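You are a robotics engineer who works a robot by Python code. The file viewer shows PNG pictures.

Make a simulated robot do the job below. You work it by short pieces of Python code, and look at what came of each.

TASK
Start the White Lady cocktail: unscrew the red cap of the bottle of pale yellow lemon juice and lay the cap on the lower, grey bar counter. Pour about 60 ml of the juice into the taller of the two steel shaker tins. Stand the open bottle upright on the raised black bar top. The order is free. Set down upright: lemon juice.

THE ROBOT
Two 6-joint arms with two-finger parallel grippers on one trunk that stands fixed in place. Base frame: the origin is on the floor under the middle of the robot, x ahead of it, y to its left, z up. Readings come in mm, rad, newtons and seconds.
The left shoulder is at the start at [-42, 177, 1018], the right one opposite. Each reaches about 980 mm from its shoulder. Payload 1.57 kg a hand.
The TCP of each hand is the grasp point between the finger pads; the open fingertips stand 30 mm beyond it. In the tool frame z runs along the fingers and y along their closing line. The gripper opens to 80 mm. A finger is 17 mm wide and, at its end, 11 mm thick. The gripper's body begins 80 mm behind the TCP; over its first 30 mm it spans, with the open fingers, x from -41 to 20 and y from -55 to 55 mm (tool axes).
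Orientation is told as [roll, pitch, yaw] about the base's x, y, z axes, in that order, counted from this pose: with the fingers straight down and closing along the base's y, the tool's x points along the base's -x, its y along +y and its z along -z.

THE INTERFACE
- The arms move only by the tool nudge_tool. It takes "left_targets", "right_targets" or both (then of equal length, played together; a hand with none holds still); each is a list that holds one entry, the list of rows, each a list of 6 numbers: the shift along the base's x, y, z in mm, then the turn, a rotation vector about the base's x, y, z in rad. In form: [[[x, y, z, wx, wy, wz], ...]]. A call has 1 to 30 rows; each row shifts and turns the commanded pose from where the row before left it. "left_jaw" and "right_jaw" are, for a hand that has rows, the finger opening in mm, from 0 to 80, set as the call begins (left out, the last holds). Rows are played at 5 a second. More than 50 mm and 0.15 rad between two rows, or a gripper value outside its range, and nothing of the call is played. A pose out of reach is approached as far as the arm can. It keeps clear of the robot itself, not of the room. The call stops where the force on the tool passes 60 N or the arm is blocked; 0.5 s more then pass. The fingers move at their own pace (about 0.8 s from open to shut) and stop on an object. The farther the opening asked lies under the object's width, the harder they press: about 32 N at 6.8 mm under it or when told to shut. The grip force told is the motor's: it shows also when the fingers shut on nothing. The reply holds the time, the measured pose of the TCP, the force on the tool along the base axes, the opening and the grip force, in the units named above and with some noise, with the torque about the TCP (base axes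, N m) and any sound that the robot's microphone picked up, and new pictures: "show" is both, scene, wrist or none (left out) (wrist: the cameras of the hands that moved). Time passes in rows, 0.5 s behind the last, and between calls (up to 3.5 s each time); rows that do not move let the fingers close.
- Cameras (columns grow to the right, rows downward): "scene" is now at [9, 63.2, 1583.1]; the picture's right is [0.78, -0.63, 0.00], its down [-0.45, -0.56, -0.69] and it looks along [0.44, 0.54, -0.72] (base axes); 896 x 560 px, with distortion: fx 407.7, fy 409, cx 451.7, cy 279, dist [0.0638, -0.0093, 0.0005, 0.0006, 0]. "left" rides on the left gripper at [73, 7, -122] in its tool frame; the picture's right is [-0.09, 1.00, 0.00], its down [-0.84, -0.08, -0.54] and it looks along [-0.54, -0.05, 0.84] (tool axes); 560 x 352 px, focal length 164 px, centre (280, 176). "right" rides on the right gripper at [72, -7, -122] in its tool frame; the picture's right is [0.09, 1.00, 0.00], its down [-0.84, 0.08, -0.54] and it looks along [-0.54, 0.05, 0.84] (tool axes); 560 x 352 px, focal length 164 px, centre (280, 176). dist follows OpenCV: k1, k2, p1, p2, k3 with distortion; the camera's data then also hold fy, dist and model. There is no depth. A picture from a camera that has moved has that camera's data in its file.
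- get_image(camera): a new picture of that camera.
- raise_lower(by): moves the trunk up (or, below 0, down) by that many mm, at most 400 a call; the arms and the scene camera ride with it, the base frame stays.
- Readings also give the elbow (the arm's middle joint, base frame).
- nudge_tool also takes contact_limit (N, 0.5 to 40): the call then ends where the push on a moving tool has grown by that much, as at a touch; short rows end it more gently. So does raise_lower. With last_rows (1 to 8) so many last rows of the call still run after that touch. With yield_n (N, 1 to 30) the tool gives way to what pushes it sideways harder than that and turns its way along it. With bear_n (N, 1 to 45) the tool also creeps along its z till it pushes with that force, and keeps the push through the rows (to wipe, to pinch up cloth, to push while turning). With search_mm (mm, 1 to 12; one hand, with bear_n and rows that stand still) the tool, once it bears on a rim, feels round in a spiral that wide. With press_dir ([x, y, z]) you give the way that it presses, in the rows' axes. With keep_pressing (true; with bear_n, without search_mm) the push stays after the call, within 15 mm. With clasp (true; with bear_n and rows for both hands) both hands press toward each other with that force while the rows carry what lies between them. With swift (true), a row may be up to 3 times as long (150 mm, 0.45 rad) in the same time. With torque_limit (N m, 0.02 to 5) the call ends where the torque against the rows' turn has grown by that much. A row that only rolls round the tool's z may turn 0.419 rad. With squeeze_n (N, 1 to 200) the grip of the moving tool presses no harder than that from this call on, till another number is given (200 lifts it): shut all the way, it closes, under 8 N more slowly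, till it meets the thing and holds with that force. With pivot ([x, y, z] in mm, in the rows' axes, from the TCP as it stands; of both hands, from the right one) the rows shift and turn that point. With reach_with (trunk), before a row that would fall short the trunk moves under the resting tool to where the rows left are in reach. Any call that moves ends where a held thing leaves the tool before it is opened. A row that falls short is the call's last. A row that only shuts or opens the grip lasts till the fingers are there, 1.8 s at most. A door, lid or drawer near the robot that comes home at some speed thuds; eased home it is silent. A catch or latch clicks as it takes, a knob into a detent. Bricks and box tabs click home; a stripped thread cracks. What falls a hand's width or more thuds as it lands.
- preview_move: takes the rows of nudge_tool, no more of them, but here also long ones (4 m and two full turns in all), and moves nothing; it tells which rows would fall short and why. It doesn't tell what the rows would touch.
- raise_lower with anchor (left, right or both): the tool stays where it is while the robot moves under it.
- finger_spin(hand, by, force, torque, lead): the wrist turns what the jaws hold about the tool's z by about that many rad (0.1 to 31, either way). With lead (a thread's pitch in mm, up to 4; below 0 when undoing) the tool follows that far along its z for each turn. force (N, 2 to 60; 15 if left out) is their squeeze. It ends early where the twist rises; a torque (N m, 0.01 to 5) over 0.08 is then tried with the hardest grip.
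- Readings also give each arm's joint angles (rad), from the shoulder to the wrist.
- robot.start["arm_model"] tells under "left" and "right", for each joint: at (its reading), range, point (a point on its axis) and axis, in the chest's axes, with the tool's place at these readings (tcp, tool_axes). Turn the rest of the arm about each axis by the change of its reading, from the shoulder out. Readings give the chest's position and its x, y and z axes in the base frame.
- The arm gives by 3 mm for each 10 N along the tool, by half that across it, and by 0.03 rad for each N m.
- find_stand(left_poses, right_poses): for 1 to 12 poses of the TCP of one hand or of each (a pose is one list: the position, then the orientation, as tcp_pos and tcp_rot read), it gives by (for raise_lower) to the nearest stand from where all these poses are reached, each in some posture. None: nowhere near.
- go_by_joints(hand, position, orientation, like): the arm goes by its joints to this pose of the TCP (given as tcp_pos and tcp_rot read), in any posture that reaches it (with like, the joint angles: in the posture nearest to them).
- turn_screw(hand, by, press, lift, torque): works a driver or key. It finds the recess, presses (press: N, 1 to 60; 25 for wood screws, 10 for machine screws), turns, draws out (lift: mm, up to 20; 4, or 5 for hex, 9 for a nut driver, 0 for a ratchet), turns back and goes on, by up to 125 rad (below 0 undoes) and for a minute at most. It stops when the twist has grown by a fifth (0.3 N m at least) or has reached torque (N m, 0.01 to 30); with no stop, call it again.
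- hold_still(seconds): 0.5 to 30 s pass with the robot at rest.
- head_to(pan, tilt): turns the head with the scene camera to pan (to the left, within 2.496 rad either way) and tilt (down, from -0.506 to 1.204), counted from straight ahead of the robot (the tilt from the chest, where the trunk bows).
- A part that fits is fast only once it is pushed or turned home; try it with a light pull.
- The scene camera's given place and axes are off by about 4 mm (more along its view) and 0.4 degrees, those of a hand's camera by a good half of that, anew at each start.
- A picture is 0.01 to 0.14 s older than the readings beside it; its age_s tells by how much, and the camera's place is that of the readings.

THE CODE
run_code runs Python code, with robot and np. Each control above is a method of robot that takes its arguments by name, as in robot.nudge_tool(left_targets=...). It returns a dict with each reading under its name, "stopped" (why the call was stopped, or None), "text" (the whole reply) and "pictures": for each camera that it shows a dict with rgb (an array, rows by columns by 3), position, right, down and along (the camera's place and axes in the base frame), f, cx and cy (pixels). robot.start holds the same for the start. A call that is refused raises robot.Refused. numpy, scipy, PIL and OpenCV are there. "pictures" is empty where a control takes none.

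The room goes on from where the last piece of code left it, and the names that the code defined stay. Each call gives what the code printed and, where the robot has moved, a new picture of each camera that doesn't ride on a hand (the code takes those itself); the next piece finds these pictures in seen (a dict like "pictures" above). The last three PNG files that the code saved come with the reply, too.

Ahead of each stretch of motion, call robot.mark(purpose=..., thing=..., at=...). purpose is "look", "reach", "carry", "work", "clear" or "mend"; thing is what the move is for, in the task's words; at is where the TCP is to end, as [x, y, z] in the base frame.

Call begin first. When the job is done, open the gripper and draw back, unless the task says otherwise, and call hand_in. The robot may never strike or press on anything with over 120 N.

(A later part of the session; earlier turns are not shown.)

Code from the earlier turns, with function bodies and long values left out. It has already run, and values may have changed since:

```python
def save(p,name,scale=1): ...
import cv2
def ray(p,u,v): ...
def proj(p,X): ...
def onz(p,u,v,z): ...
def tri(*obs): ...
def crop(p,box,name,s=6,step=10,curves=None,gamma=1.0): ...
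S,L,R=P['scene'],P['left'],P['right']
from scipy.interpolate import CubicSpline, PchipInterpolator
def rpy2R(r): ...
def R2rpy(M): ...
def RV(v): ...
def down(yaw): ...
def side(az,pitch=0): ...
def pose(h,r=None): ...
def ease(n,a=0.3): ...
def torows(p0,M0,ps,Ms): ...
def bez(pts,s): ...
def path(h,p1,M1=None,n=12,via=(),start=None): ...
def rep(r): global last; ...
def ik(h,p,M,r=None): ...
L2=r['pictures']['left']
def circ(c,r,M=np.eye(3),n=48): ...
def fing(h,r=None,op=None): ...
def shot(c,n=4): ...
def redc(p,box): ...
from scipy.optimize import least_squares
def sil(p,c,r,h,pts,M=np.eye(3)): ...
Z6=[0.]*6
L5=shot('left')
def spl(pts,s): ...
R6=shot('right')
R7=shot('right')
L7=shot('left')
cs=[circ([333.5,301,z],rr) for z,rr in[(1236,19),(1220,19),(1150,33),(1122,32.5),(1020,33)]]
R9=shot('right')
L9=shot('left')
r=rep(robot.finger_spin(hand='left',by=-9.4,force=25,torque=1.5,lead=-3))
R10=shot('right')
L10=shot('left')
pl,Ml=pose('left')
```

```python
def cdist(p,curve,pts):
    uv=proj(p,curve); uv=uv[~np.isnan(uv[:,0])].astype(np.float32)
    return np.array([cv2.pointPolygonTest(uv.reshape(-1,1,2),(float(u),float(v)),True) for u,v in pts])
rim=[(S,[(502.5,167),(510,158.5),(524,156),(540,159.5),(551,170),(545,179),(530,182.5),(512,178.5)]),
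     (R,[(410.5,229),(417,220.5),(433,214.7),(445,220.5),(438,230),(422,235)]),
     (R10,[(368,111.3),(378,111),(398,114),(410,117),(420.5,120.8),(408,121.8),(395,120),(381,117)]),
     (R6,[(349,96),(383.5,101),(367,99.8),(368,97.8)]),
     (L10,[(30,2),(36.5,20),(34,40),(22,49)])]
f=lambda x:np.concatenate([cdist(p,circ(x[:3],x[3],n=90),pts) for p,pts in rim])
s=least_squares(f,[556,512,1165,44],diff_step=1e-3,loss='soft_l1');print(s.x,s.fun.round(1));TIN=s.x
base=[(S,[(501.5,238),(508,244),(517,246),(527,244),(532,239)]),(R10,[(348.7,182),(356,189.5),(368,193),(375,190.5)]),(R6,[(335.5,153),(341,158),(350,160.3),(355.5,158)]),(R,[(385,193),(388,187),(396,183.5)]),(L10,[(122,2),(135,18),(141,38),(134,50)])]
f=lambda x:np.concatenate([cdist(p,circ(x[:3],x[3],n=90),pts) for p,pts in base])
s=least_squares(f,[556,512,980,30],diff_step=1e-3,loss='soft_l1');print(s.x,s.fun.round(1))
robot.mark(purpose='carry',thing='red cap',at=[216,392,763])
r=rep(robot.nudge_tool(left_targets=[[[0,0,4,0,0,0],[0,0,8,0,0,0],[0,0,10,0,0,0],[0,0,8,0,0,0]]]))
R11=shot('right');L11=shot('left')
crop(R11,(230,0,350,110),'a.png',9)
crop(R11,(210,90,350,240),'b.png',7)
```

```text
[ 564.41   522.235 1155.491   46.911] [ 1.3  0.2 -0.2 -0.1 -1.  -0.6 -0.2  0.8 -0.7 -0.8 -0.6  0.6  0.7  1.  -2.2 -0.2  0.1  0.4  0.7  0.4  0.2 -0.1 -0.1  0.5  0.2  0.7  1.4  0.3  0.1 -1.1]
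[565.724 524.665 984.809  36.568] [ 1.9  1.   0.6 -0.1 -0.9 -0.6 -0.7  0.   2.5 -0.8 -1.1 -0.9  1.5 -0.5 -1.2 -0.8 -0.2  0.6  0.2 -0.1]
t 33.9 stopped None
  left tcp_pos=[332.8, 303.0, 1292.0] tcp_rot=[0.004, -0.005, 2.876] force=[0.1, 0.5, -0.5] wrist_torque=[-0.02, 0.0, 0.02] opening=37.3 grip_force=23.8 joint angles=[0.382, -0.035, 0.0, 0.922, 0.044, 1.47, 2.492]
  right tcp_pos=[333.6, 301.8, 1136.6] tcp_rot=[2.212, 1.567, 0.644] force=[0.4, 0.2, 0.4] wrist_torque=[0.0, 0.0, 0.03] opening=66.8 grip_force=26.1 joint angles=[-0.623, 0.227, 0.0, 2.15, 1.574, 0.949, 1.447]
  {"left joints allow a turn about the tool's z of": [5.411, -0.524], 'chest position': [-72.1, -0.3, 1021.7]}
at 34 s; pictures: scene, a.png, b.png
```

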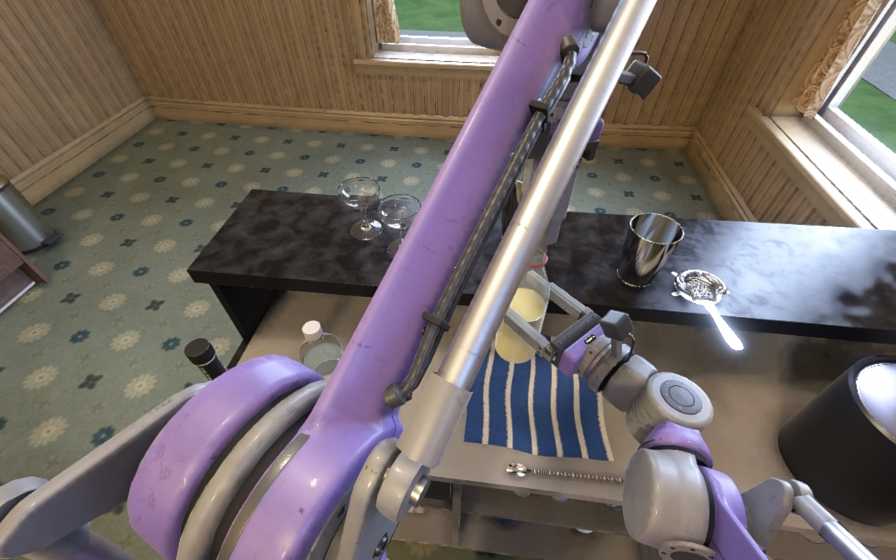

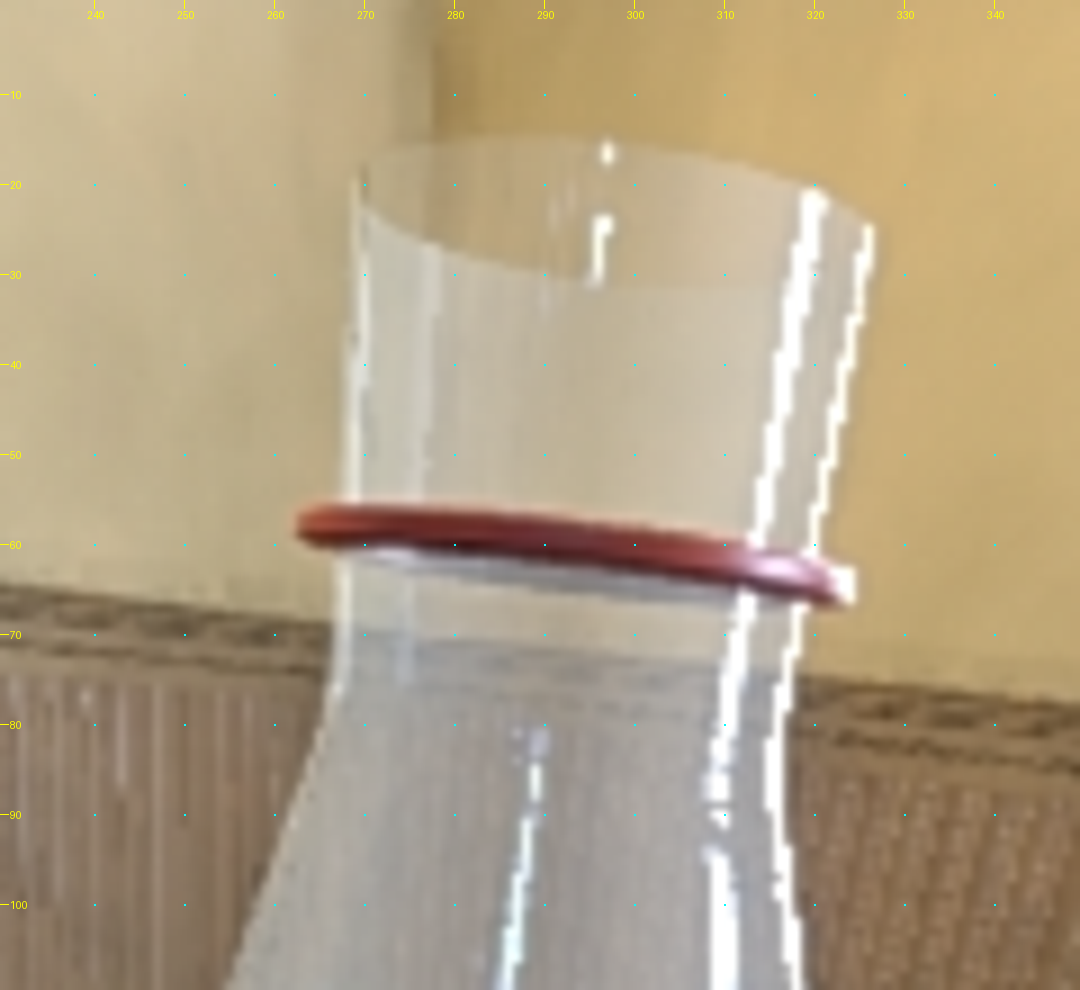

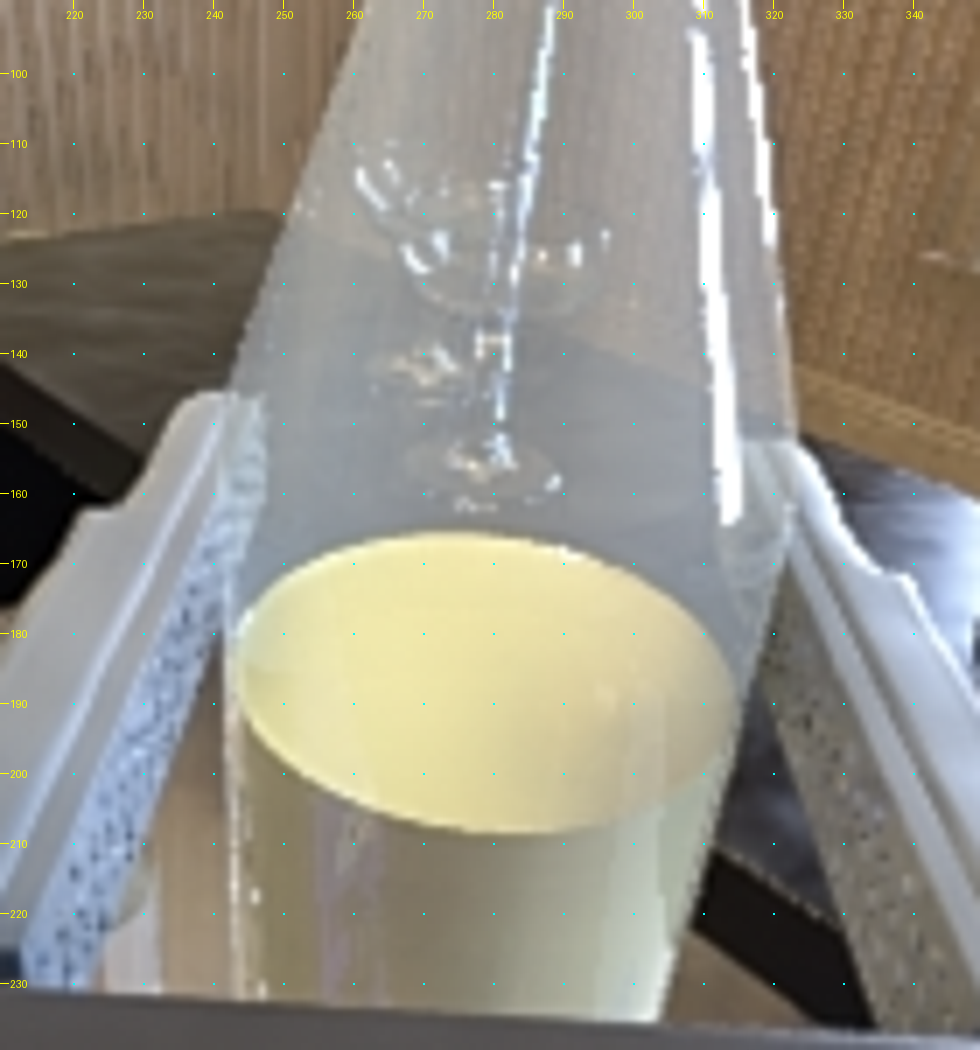

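```python
n=22
rowsL=path('left',[216,392,785],down(70),n,via=[[200,385,1310],[205,392,1200]])
pr,Mr=pose('right')
rowsR=path('right',[425,520,1155],Mr,15)+[Z6]*(n-15)
pv=robot.preview_move(left_targets=[rowsL+[[0,0,-32,0,0,0]]],right_targets=[rowsR+[Z6]]);print(pv['text'])
a,_=pose('left');b=pr.copy()
for x,y in zip(rowsL,rowsR):
    a=a+x[:3];b=b+y[:3];print(a.round(),b.round())
```

```text
left hand would fall short: row 23 (row 23: joint 3 at its end (1 is at the shoulder); short by 6.0 mm and 0.0 rad; the last pose is in reach with the trunk moved by -50.0 mm; with reach_with the robot looks for a place from which the rows are in reach)
[ 329.  305. 1292.] [ 335.  305. 1137.]
[ 319.  312. 1293.] [ 339.  314. 1138.]
[ 302.  322. 1294.] [ 345.  328. 1139.]
[ 281.  336. 1291.] [ 352.  346. 1140.]
[ 257.  351. 1279.] [ 360.  364. 1142.]
[ 238.  365. 1255.] [ 368.  383. 1143.]
[ 226.  374. 1224.] [ 375.  402. 1145.]
[ 219.  380. 1190.] [ 383.  420. 1147.]
[ 215.  384. 1156.] [ 391.  439. 1148.]
[ 213.  386. 1121.] [ 399.  457. 1150.]
[ 211.  388. 1086.] [ 407.  476. 1151.]
[ 211.  389. 1051.] [ 414.  493. 1153.]
[ 211.  390. 1016.] [ 420.  508. 1154.]
[211. 391. 981.] [ 424.  517. 1155.]
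[212. 391. 946.] [ 425.  520. 1155.]
[213. 392. 911.] [ 425.  520. 1155.]
[214. 392. 877.] [ 425.  520. 1155.]
[214. 392. 847.] [ 425.  520. 1155.]
[215. 392. 821.] [ 425.  520. 1155.]
[216. 392. 801.] [ 425.  520. 1155.]
[216. 392. 789.] [ 425.  520. 1155.]
[216. 392. 785.] [ 425.  520. 1155.]
at 34 s; pictures: scene
```

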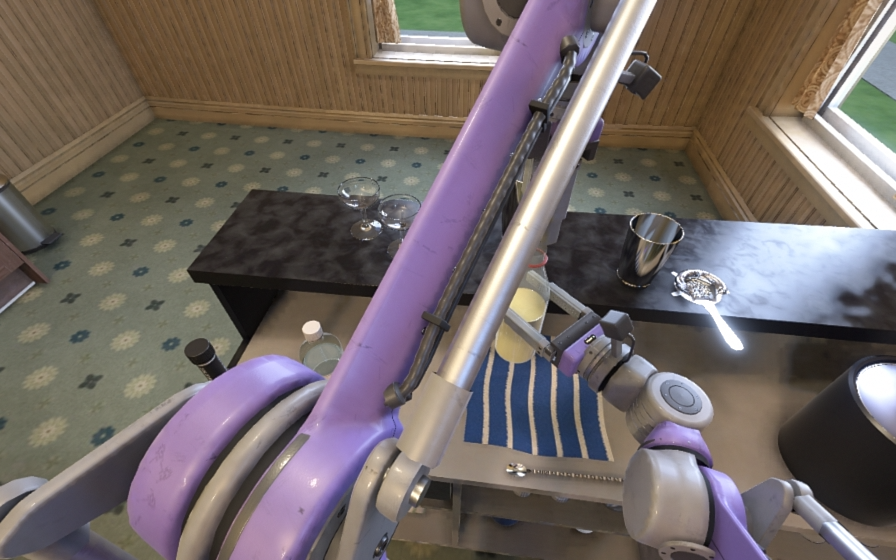

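```python
rowsL=path('left',[243,412,785],down(70),n,via=[[195,390,1310],[215,400,1200]])
pv=robot.preview_move(left_targets=[rowsL+[[0,0,-32,0,0,0]]],right_targets=[rowsR+[Z6]]);print(pv['text'])
if 'every row' in pv['text']:
    robot.mark(purpose='carry',thing='red cap',at=[243,412,763])
    r=rep(robot.nudge_tool(left_targets=[rowsL],right_targets=[rowsR]))
    R12=shot('right');L12=shot('left');S12=shot('scene')
    save(R12,'a.png',2);save(L12,'b.png',2)
```

```text
every row is in reach
t 38.5 stopped None
  left tcp_pos=[244.7, 410.2, 784.8] tcp_rot=[0.0, -0.006, 1.222] force=[0.2, -0.3, -0.3] wrist_torque=[-0.02, 0.02, 0.0] opening=37.3 grip_force=23.7 joint angles=[0.688, 0.433, 0.0, 2.738, 0.072, 1.477, 0.532]
  right tcp_pos=[424.6, 519.7, 1154.7] tcp_rot=[2.195, 1.565, 0.626] force=[-0.5, -0.2, -3.9] wrist_torque=[0.03, 0.04, -0.01] opening=66.8 grip_force=25.5 joint angles=[-0.817, 0.78, 0.0, 1.74, 1.574, 0.754, 1.447]
  {"left joints allow a turn about the tool's z of": [3.491, -2.443], "right joints allow a turn about the tool's z of": [1.571, -4.363], 'chest position': [-72.0, -0.1, 1021.7]}
at 39 s; pictures: scene, a.png, b.png
```

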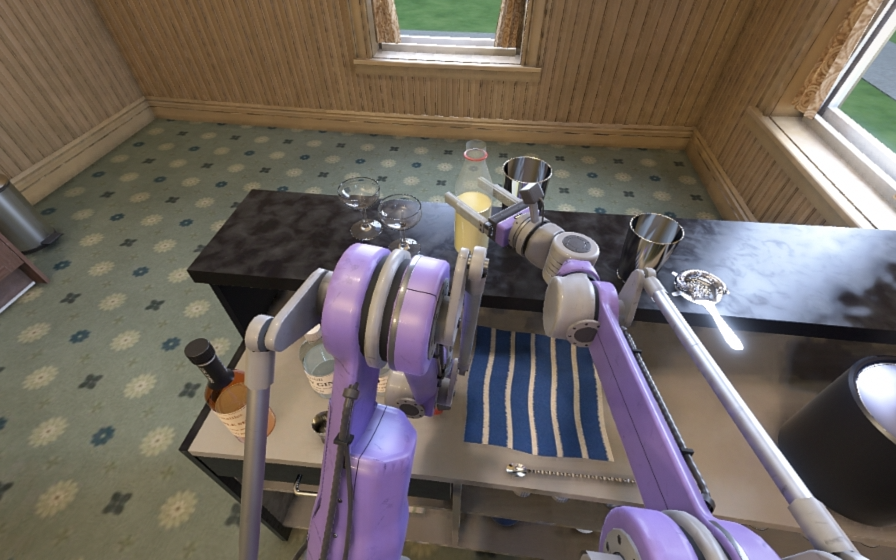

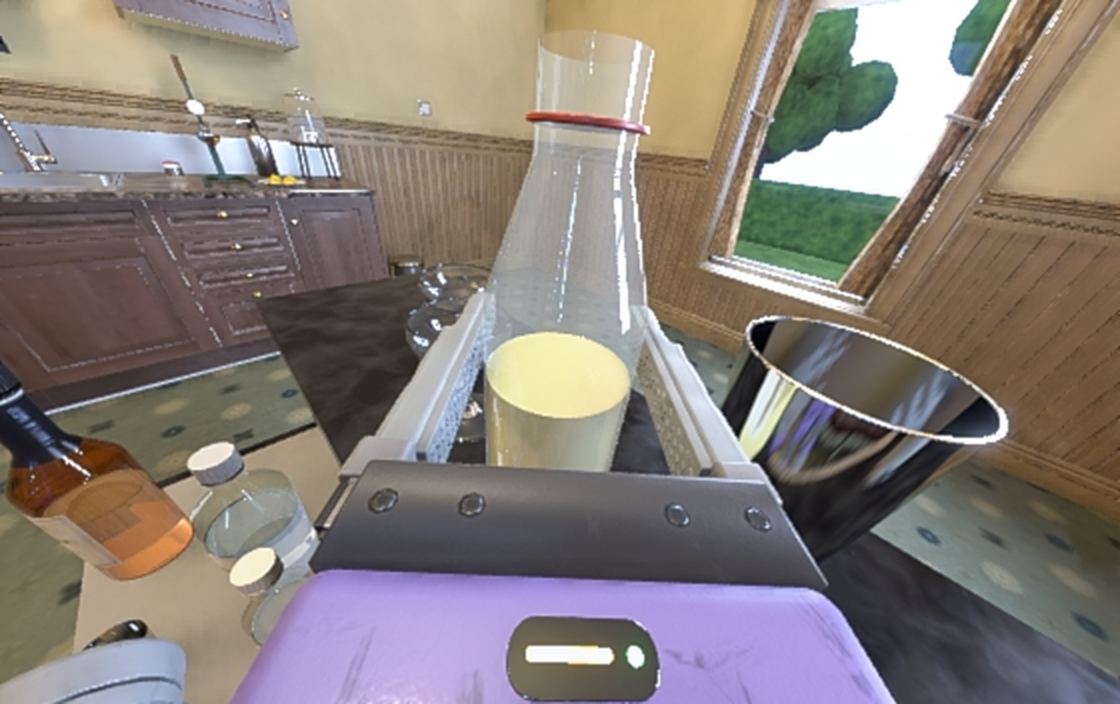

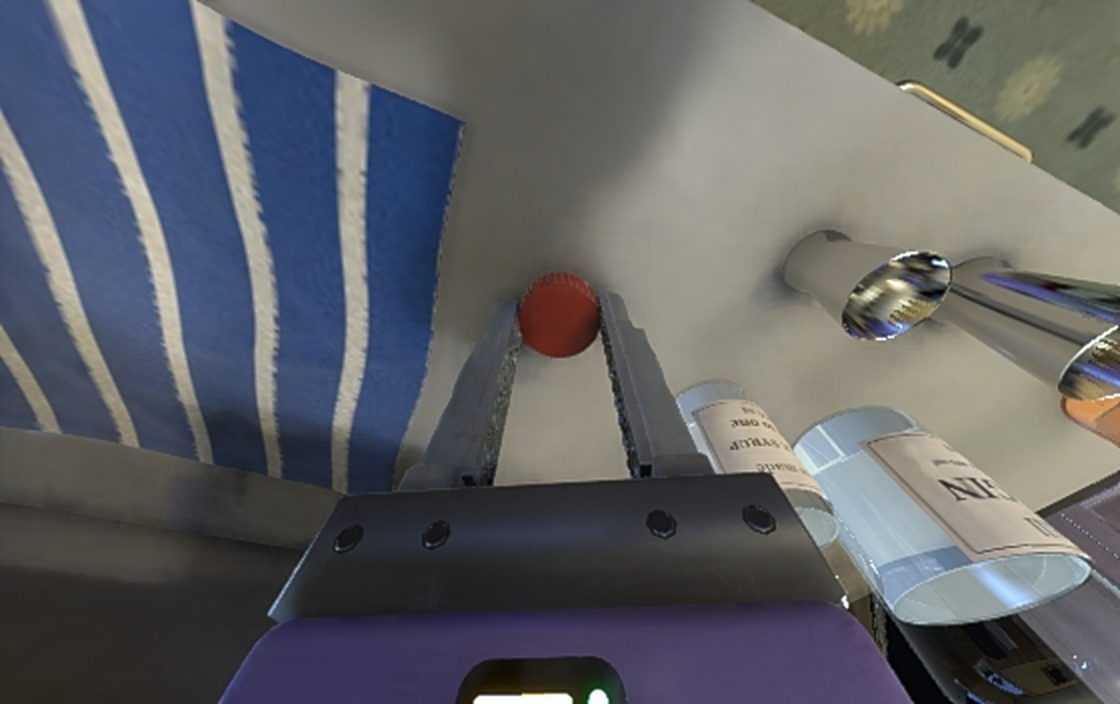

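```python
print(tri((L,243,157),(L2,53.5,48),(L7,301,78.3),(L5,49,62.5),(L12,232,61)))
robot.mark(purpose='carry',thing='red cap',at=[244,411,763])
r=rep(robot.nudge_tool(left_targets=[[[0,0,-5,0,0,0]]*3+[[0,0,-2,0,0,0]]*8],contact_limit=3))
L13=shot('left');crop(L13,(210,100,350,210),'a.png',7,gamma=.7)
```

```text
(array([247.195, 320.39 , 731.226]), [1.9, 0.9, 0.7, 1.4, 0.9])
t 40.8 stopped stopped in row 9 (left hand): the force on the tool changed by as much as was asked; the commanded pose now lies on the row's line, as far along as the tool got
  left tcp_pos=[244.1, 412.4, 763.6] tcp_rot=[0.0, -0.006, 1.225] force=[0.0, -0.6, 0.7] wrist_torque=[0.01, -0.02, 0.02] opening=37.3 grip_force=23.6 joint angles=[0.684, 0.515, 0.0, 2.815, 0.072, 1.475, 0.538]
  right tcp_pos=[424.5, 519.6, 1154.8] tcp_rot=[2.212, 1.565, 0.642] force=[0.5, 0.6, -3.6] wrist_torque=[0.0, 0.03, 0.0] opening=66.8 grip_force=25.8 joint angles=[-0.817, 0.78, 0.0, 1.74, 1.574, 0.754, 1.447]
  {"left joints allow a turn about the tool's z of": [3.491, -2.443], 'chest position': [-72.2, -0.3, 1021.7], 'stopped in row 9 (left hand)': "the force on the tool changed by as much as was asked; the commanded pose now lies on the row's line, as far along as the tool got"}
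at 41 s; pictures: scene, a.png
```

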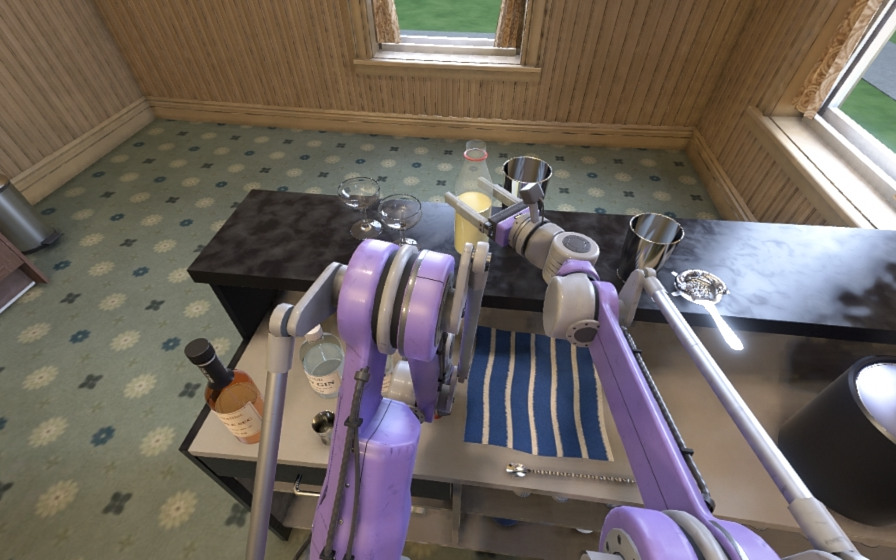

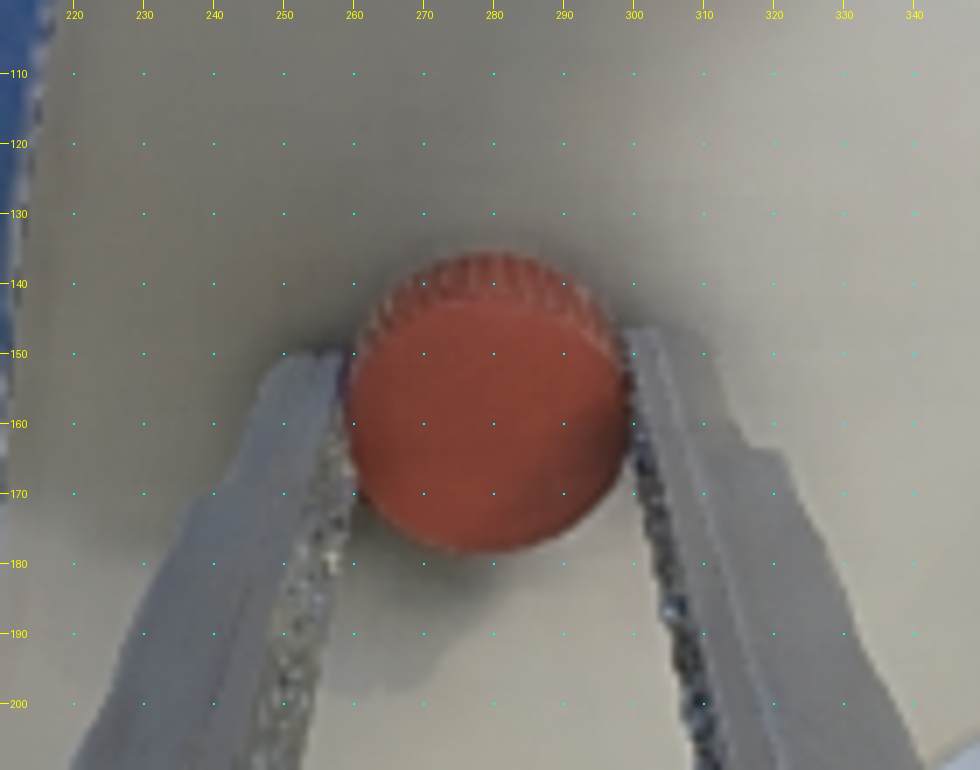

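```python
robot.mark(purpose='clear',thing='red cap',at=[175,410,990])
pl,Ml=pose('left')
rows=[Z6,Z6]+path('left',[175,410,990],Ml,10,via=[[244,412,880]])
pv=robot.preview_move(left_targets=[rows]);print(pv['text'])
if 'every row' in pv['text']:
    r=rep(robot.nudge_tool(left_targets=[rows],left_jaw=60))
R14=shot('right',6);L14=shot('left');S14=shot('scene',6)
save(L14,'a.png',2)
crop(S14,(420,125,570,275),'b.png',7)
crop(R14,(355,140,520,240),'c.png',7,curves=[circ(TIN[:3],TIN[3])])
```

```text
every row is in reach
t 44.0 stopped None
  left tcp_pos=[172.9, 410.4, 988.8] tcp_rot=[-0.002, -0.003, 1.227] force=[-0.1, -1.0, 0.0] wrist_torque=[0.03, -0.02, -0.04] opening=59.2 grip_force=0.0 joint angles=[0.881, -0.278, 0.0, 1.943, 0.091, 1.494, 0.34]
  right tcp_pos=[424.6, 519.7, 1154.7] tcp_rot=[2.179, 1.564, 0.611] force=[-0.4, 1.1, -4.1] wrist_torque=[-0.04, 0.01, 0.0] opening=66.8 grip_force=26.1 joint angles=[-0.817, 0.78, 0.0, 1.74, 1.574, 0.754, 1.447]
  {"left joints allow a turn about the tool's z of": [3.316, -2.618], 'chest position': [-72.1, -0.2, 1021.7]}
at 44 s; pictures: scene, a.png, b.png, c.png
```

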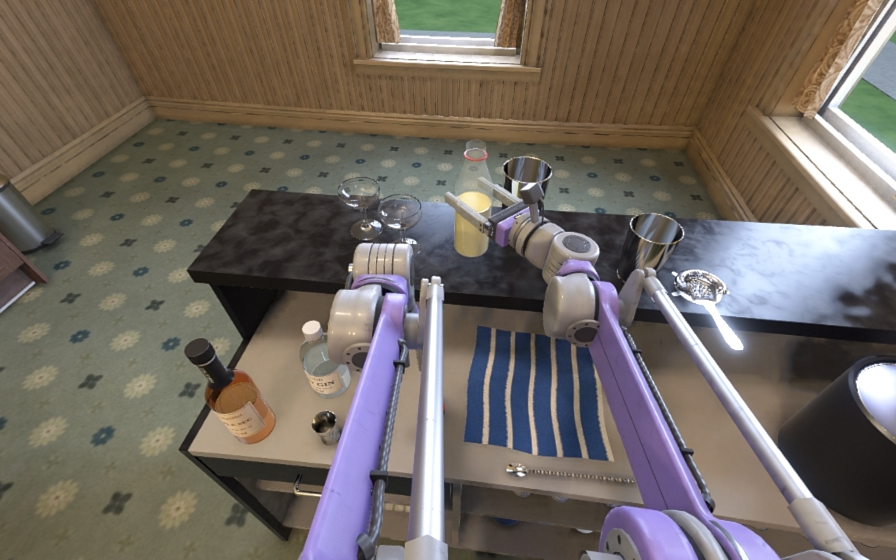

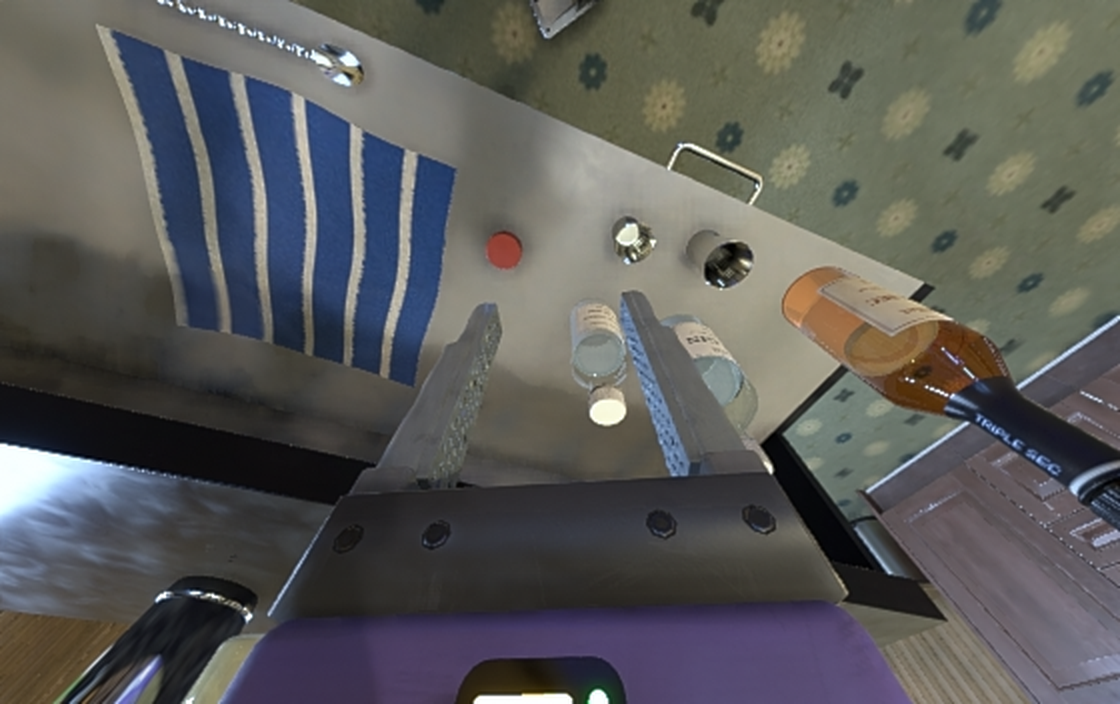

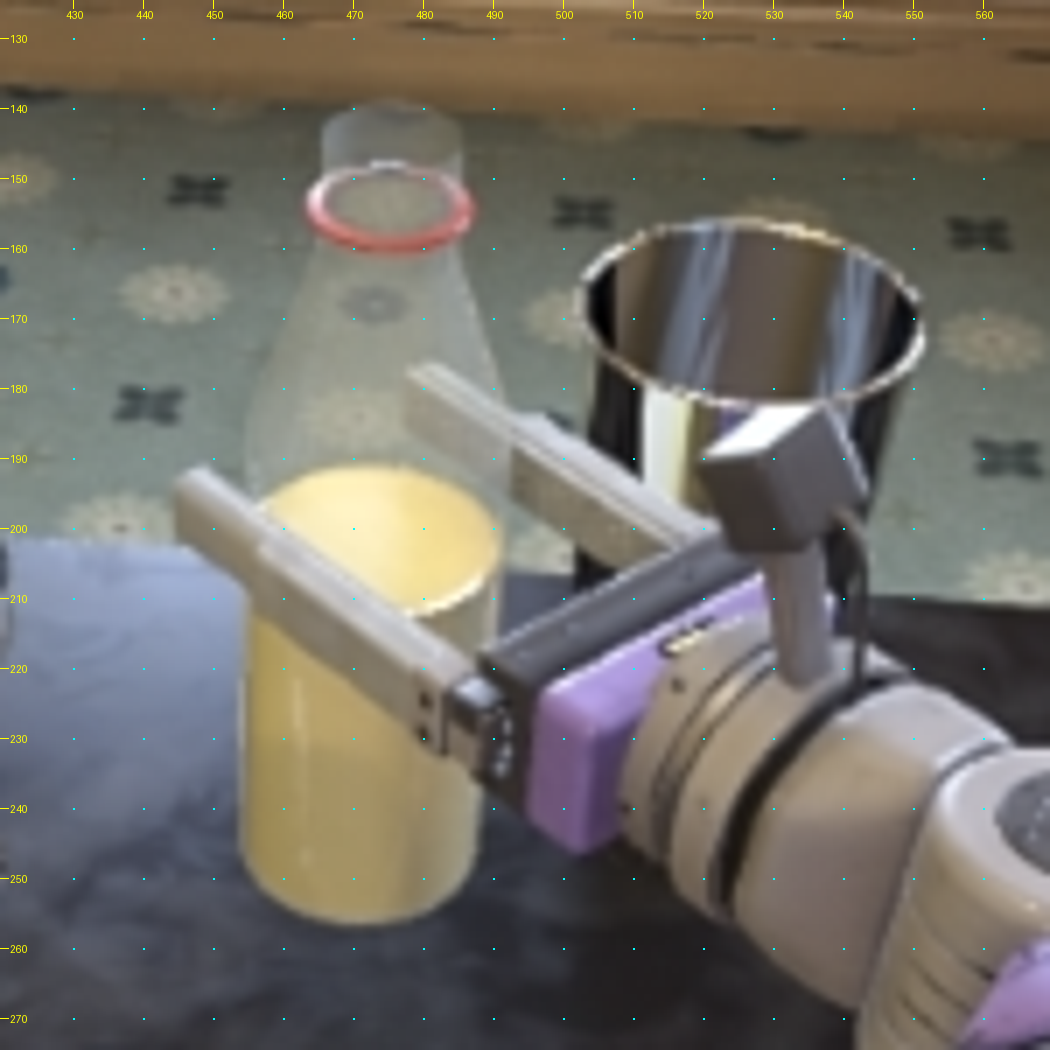

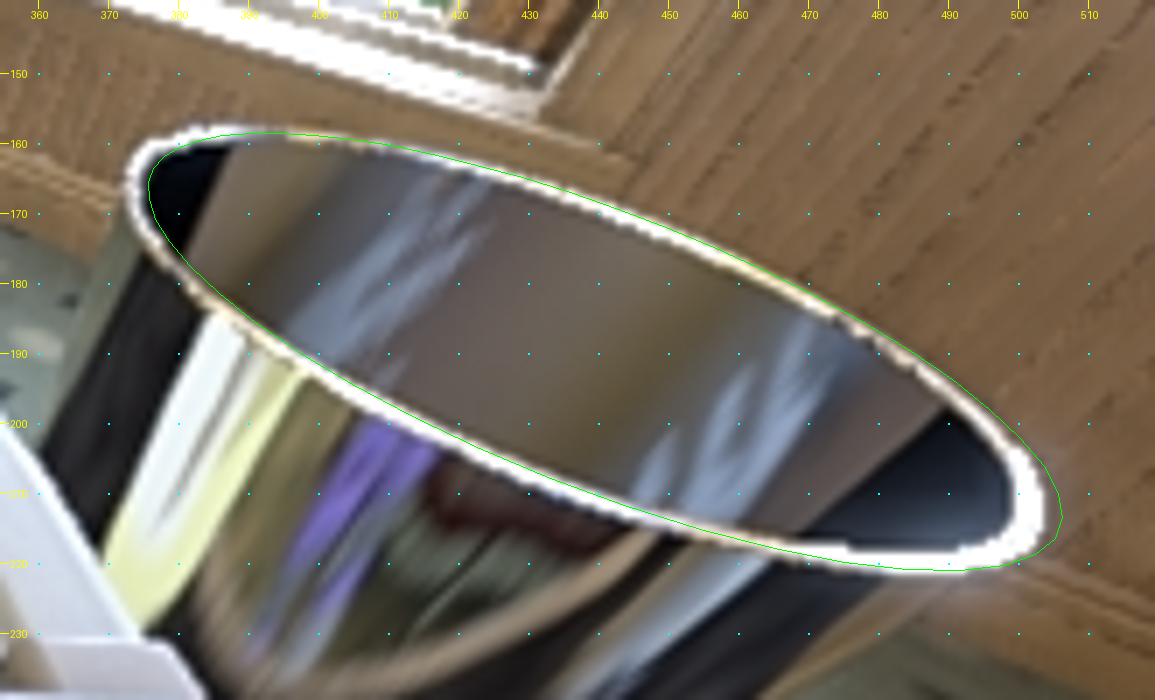

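```python
rim.append((R14,[(373.5,166),(378,160),(390,158.3),(410,161),(440,169),(470,182.5),(490,196),(500.5,207),(500,215.5),(488,219.8),(460,217),(430,207),(400,192.5),(380,178)]))
f=lambda x:np.concatenate([cdist(p,circ(x[:3],x[3],n=90),pts) for p,pts in rim])
s=least_squares(f,TIN,diff_step=1e-3,loss='soft_l1');print('tin',s.x);TIN=s.x
pr,Mr=pose('right')
def totool(p,pp,MM):
    q=dict(p); q['position']=MM.T@(p['position']-pp)
    for k in('right','down','along'): q[k]=MM.T@p[k]
    return q
CT=totool(R14,pr,Mr);print({k:CT[k] for k in('position','right','down','along')})
# world-frame fit at this pose
liq=[(243.3,185),(247,175.5),(257,168.3),(275,165.3),(291,168.3),(304,175),(312,184),(314,193),(307,202.7),(297,207),(283,208.5),(267,206.3),(254,200.5),(246,193)]
mouth=[(269,19.5),(276,15.6),(290,14.3),(305,16),(318,20),(326.3,25.5),(277,26.3),(290,30),(305,31.8)]
s=least_squares(lambda x:cdist(R14,circ([x[0],x[1],x[2]],33.0,n=120),liq),[425,520,1140],diff_step=1e-3);print('liq r33',s.x-pr,s.fun.round(1))
s=least_squares(lambda x:cdist(R14,circ([x[0],x[1],x[2]],32.5,n=120),liq),[425,520,1140],diff_step=1e-3);print('liq r32.5',s.x-pr)
for yy in(0,1.5,3):
    s=least_squares(lambda x:cdist(R14,circ([x[0],pr[1]+yy,x[1]],x[2],n=120),mouth),[425,1250,16],diff_step=1e-3);print('mouth',yy,s.x-[pr[0],pr[2],0],s.fun.round(1))
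def prof(p,ax,pts):
    out=[]
    for u,v in pts:
        o,d=ray(p,u,v); t=np.dot(ax-o[:2],d[:2])/np.dot(d[:2],d[:2]); X=o+t*d; out.append((X[2],np.linalg.norm(X[:2]-ax)))
    return np.array(out)
ax=pr[:2]+[0.5,1.5]
print((prof(R14,ax,[(268.3,30),(267.4,52),(266.7,70),(266,78),(262.2,90),(258.3,100),(254.5,110),(250.8,120),(247.2,130),(243.6,140),(241.3,170),(241.5,190),(242.5,230)])-[pr[2],0]).T)
print((prof(R14,ax,[(325.3,33),(321.5,55),(318.7,72),(317.3,82),(317.6,94),(318.8,106),(320,118),(321.2,131),(322.4,143),(323.3,151),(322.6,166),(315,195),(303.5,233)])-[pr[2],0]).T)
crop(R7,(240,190,310,240),'a.png',13,curves=[circ([333.7,302,1020],33.7),circ([333.7,302,1023],33)])
```

```text
tin [ 564.309  524.32  1154.479   46.931]
{'position': array([  73.311,   -6.633, -121.597]), 'right': array([ 0.091,  0.996, -0.001]), 'down': array([-0.837,  0.076, -0.543]), 'along': array([-0.54,  0.05,  0.84])}
liq r33 [  0.797   3.44  -15.481] [ 0.3  0.2 -0.6 -0.8 -0.2  0.5  0.8 -0.1 -0.4 -0.3  0.  -0.   0.1  0.1]
liq r32.5 [  0.683   1.54  -14.143]
mouth 0 [ 0.671 95.703 16.081] [ 0.4 -0.  -0.6 -0.5  0.2  0.4 -0.2 -0.6 -0.7]
mouth 1.5 [ 0.756 95.989 16.25 ] [ 0.4 -0.  -0.6 -0.5  0.2  0.3 -0.2 -0.6 -0.8]
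mouth 3 [ 0.855 96.264 16.487] [ 0.4 -0.  -0.6 -0.5  0.2  0.4 -0.2 -0.6 -0.7]
[[ 91.739  81.76   72.692  68.343  61.305  55.077  48.553  41.724  34.582  27.126   1.431 -19.282 -73.003]
 [ 15.884  15.844  15.785  16.004  18.161  20.561  23.021  25.545  28.135  30.868  33.316  33.763  34.299]]
[[ 93.225  83.27   74.758  69.387  62.698  55.686  48.275  39.764  31.479  25.744  13.771 -15.419 -67.707]
 [ 16.435  16.622  16.864  17.171  18.832  21.19   23.696  26.522  29.37   31.441  33.812  34.03   32.89 ]]
at 44 s; pictures: a.png
```

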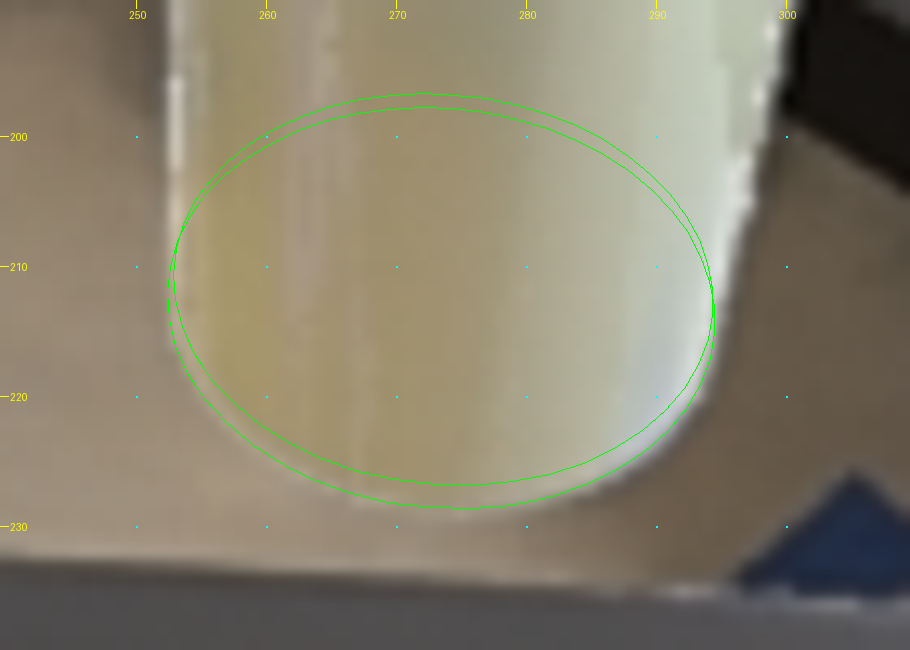

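```python
from scipy.optimize import brentq
HX=np.arange(-115,96,.25)+.125
def rin(h): return np.interp(h,[-115,18,70.5,96],[32.7,32.7,15.4,15.4])
def rout(h): return np.interp(h,[-117,18,70.5,96],[33.7,33.7,16.2,16.2])
RI=rin(HX)
def vol(th,lev):
    # lev: height of the surface over the point h=0 on the axis
    d=np.clip((lev-HX*np.cos(th))/max(np.sin(th),1e-6)/RI,-1,1)
    return (RI**2*(np.arccos(-d)+d*np.sqrt(1-d*d))).sum()*.25/1000
def lipz(th): return 96*np.cos(th)-15.4*np.sin(th)
V0=vol(0,-14.5);print(V0,vol(0,96))
for t in range(66,86,1):
    th=np.radians(t);print(t,[round(V0-vol(th,lipz(th)+hh),1) for hh in(0,1,2,4)])
MU=Mr.copy()   # upright grip orientation
LIP=np.array([16.2+.7,1.5,96.])  # lip from TCP, base axes, upright
def pourpose(t):
    lx=PchipInterpolator([0,20,40,55,68,75,90],[pr[0]+LIP[0],478,516,537,548,550,550])(t)
    lz=PchipInterpolator([0,20,40,55,68,75,90],[pr[2]+LIP[2],1243,1222,1202,1184,1177,1172])(t)
    Q=RV([0,np.radians(t),0]); ly=np.interp(t,[0,50],[pr[1]+LIP[1],TIN[1]])
    return np.array([lx,ly,lz])-Q@LIP,Q@MU
rimpts=np.vstack([circ([TIN[0],TIN[1],z],np.interp(z,[980,1155],[34,48]),n=72) for z in np.linspace(1156,1000,14)])
for t in(0,10,20,30,40,50,55,60,65,68,72,75,78,82):
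    p,M=pourpose(t);Q=RV([0,np.radians(t),0]);X=(rimpts-p)@Q
    m=(X[:,2]>-117)&(X[:,2]<96);cl=(np.hypot(X[m,0]-.7,X[m,1]-1.5)-rout(X[m,2])).min()
    T=(rimpts-p)@M
    def box(lo,hi): return np.linalg.norm(np.maximum(0,np.maximum(np.array(lo)-T,T-np.array(hi))),axis=1).min()
    print(t,p.round(1),'bottle',round(cl,1),'finger',round(box([-9,33,-80],[9,54,32]),1),'body',round(box([-41,-55,-200],[95,55,-80]),1),ik('right',p,M))
```

```text
337.6069976599814 565.2939261981827
66 [np.float64(-177.4), np.float64(-181.8), np.float64(-185.9), np.float64(-193.8)]
67 [np.float64(-172.3), np.float64(-176.9), np.float64(-181.4), np.float64(-189.8)]
68 [np.float64(-166.6), np.float64(-171.5), np.float64(-176.3), np.float64(-185.3)]
69 [np.float64(-160.3), np.float64(-165.5), np.float64(-170.6), np.float64(-180.3)]
70 [np.float64(-153.2), np.float64(-158.8), np.float64(-164.3), np.float64(-174.6)]
71 [np.float64(-145.4), np.float64(-151.3), np.float64(-157.2), np.float64(-168.3)]
72 [np.float64(-136.5), np.float64(-142.9), np.float64(-149.2), np.float64(-161.2)]
73 [np.float64(-126.6), np.float64(-133.5), np.float64(-140.2), np.float64(-153.1)]
74 [np.float64(-115.3), np.float64(-122.7), np.float64(-130.0), np.float64(-143.9)]
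75 [np.float64(-102.4), np.float64(-110.4), np.float64(-118.3), np.float64(-133.4)]
76 [np.float64(-87.5), np.float64(-96.3), np.float64(-104.8), np.float64(-121.3)]
77 [np.float64(-70.3), np.float64(-79.9), np.float64(-89.2), np.float64(-107.2)]
78 [np.float64(-50.5), np.float64(-60.8), np.float64(-70.9), np.float64(-90.7)]
79 [np.float64(-29.0), np.float64(-39.7), np.float64(-50.4), np.float64(-71.4)]
80 [np.float64(-6.4), np.float64(-17.4), np.float64(-28.4), np.float64(-50.3)]
81 [np.float64(17.0), np.float64(5.8), np.float64(-5.5), np.float64(-27.9)]
82 [np.float64(40.8), np.float64(29.5), np.float64(18.1), np.float64(-4.7)]
83 [np.float64(65.0), np.float64(53.7), np.float64(42.2), np.float64(19.1)]
84 [np.float64(89.3), np.float64(78.0), np.float64(66.5), np.float64(43.4)]
85 [np.float64(113.6), np.float64(102.4), np.float64(91.0), np.float64(67.8)]
0 [ 424.6  519.7 1154.7] bottle 57.4 finger 37.7 body 71.5 [-0.816  0.783  1.741  1.576  0.758  1.444]
10 [ 426.3  520.3 1156.5] bottle 54.4 finger 35.3 body 68.9 [-0.815  0.786  1.733  1.577  0.758  1.618]
20 [ 429.3  520.9 1158.6] bottle 51.4 finger 33.9 body 63.9 [-0.813  0.793  1.72   1.578  0.76   1.792]
30 [ 435.   521.6 1159.4] bottle 44.3 finger 31.0 body 55.7 [-0.807  0.808  1.704  1.578  0.764  1.967]
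40 [ 441.3  522.2 1159.3] bottle 34.4 finger 29.5 body 46.6 [-0.801  0.825  1.688  1.578  0.77   2.141]
50 [ 446.6  522.8 1160.1] bottle 24.5 finger 30.6 body 38.8 [-0.797  0.84   1.672  1.578  0.773  2.316]
55 [ 448.7  522.8 1160.8] bottle 19.9 finger 31.9 body 36.0 [-0.795  0.844  1.665  1.578  0.775  2.403]
60 [ 450.5  522.8 1161.5] bottle 15.3 finger 33.5 body 34.2 [-0.793  0.849  1.659  1.578  0.776  2.49 ]
65 [ 452.2  522.8 1162.5] bottle 11.0 finger 35.8 body 33.9 [-0.791  0.852  1.652  1.577  0.778  2.578]
68 [ 452.7  522.8 1163.7] bottle 9.3 finger 37.7 body 34.0 [-0.791  0.853  1.647  1.577  0.778  2.63 ]
72 [ 453.   522.8 1165.8] bottle 7.6 finger 40.7 body 34.2 [-0.791  0.852  1.641  1.577  0.777  2.7  ]
75 [ 452.9  522.8 1168.5] bottle 7.4 finger 43.3 body 34.4 [-0.792  0.85   1.634  1.577  0.777  2.753]
78 [ 452.6  522.8 1172. ] bottle 8.2 finger 46.2 body 34.6 [-0.792  0.847  1.626  1.577  0.776  2.805]
82 [ 452.6  522.8 1177.1] bottle 9.4 finger 49.4 body 34.8 [-0.793  0.844  1.612  1.576  0.775  2.875]
at 44 s; pictures: none, as the robot has not moved
```

```python
def pourpose(t):
    lx=PchipInterpolator([0,20,40,55,68,75,90],[pr[0]+LIP[0],478,516,537,548,550,550])(t)
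    lz=PchipInterpolator([0,20,40,55,68,75,90],[pr[2]+LIP[2],1244,1224,1205,1187,1180,1173])(t)
    Q=RV([0,np.radians(t),0]); ly=np.interp(t,[0,50],[pr[1]+LIP[1],TIN[1]])
    return np.array([lx,ly,lz])-Q@LIP,Q@MU
def tiltrows(ts,t0):
    P_=[pourpose(t) for t in ts]; return torows(*pourpose(t0),[a for a,b in P_],[b for a,b in P_])
def tilt(r=None):
    p,M=pose('right',r); return np.degrees(np.arccos((M@MU.T)[2,2]))
rows=tiltrows(76*ease(24,.4),0)
pv=robot.preview_move(right_targets=[rows+tiltrows([80,84,87],76)]);print(pv['text'])
if 'every row' in pv['text']:
    robot.mark(purpose='work',thing='lemon juice into the taller shaker tin',at=[float(x) for x in pourpose(83)[0]])
    r=rep(robot.nudge_tool(right_targets=[rows+[Z6]*5]));TC=76
    print(tilt());print(r['text'])
    R15=shot('right',6);S15=shot('scene',6);r15=r
    crop(R15,(210,0,430,245),'a.png',5);crop(S15,(420,125,570,235),'b.png',7)
```

```text
every row is in reach
t 49.8 stopped None
  left tcp_pos=[173.1, 410.3, 988.5] tcp_rot=[-0.002, -0.003, 1.227] force=[0.3, -0.9, 0.5] wrist_torque=[0.01, -0.01, 0.0] opening=59.2 grip_force=0.0 joint angles=[0.88, -0.278, 0.0, 1.944, 0.089, 1.494, 0.342]
  right tcp_pos=[451.7, 524.2, 1173.3] tcp_rot=[-1.575, 0.252, 3.138] force=[-0.8, 0.5, -4.3] wrist_torque=[-0.03, -0.2, 0.0] opening=66.8 grip_force=24.8 joint angles=[-0.792, 0.848, 0.0, 1.62, 1.576, 0.777, 2.768]
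  {"right joints allow a turn about the tool's z of": [0.175, -5.76], 'chest position': [-72.1, -0.2, 1021.7]}
75.88020885914696
time_s: 49.8
left_tcp_pos: [173.1, 410.3, 988.5]
left_tcp_rot: [-0.002, -0.003, 1.227]
left_force: [0.3, -0.9, 0.5]
left_mean force: [-0.17, -0.08, 0.18]
left_wrist_torque: [0.01, -0.01, 0.0]
left_opening: 59.2
left_grip_force: 0.0
left_joint angles: [0.88, -0.278, 0.0, 1.944, 0.089, 1.494, 0.342]
left_elbow: [-61.8, 102.9, 1352.1]
right_tcp_pos: [451.7, 524.2, 1173.3]
right_tcp_rot: [-1.575, 0.252, 3.138]
right_force: [-0.8, 0.5, -4.3]
right_mean force: [0.05, 0.04, -4.16]
right_wrist_torque: [-0.03, -0.2, 0.0]
right_opening: 66.8
right_grip_force: 24.8
right_joint angles: [-0.792, 0.848, 0.0, 1.62, 1.576, 0.777, 2.768]
right_elbow: [165.2, 8.0, 1221.8]
right joints allow a turn about the tool's z of: [0.175, -5.76]
trunk travel left (down, up): [-298.0, 30.0]
chest position: [-72.1, -0.2, 1021.7]
chest axes: [[0.9931, 0.0, -0.1169], [0.0, 1.0, -0.0002], [0.1169, 0.0002, 0.9931]]
head pan, tilt: [0.89, 0.806]
at 50 s; pictures: scene, a.png, b.png
```

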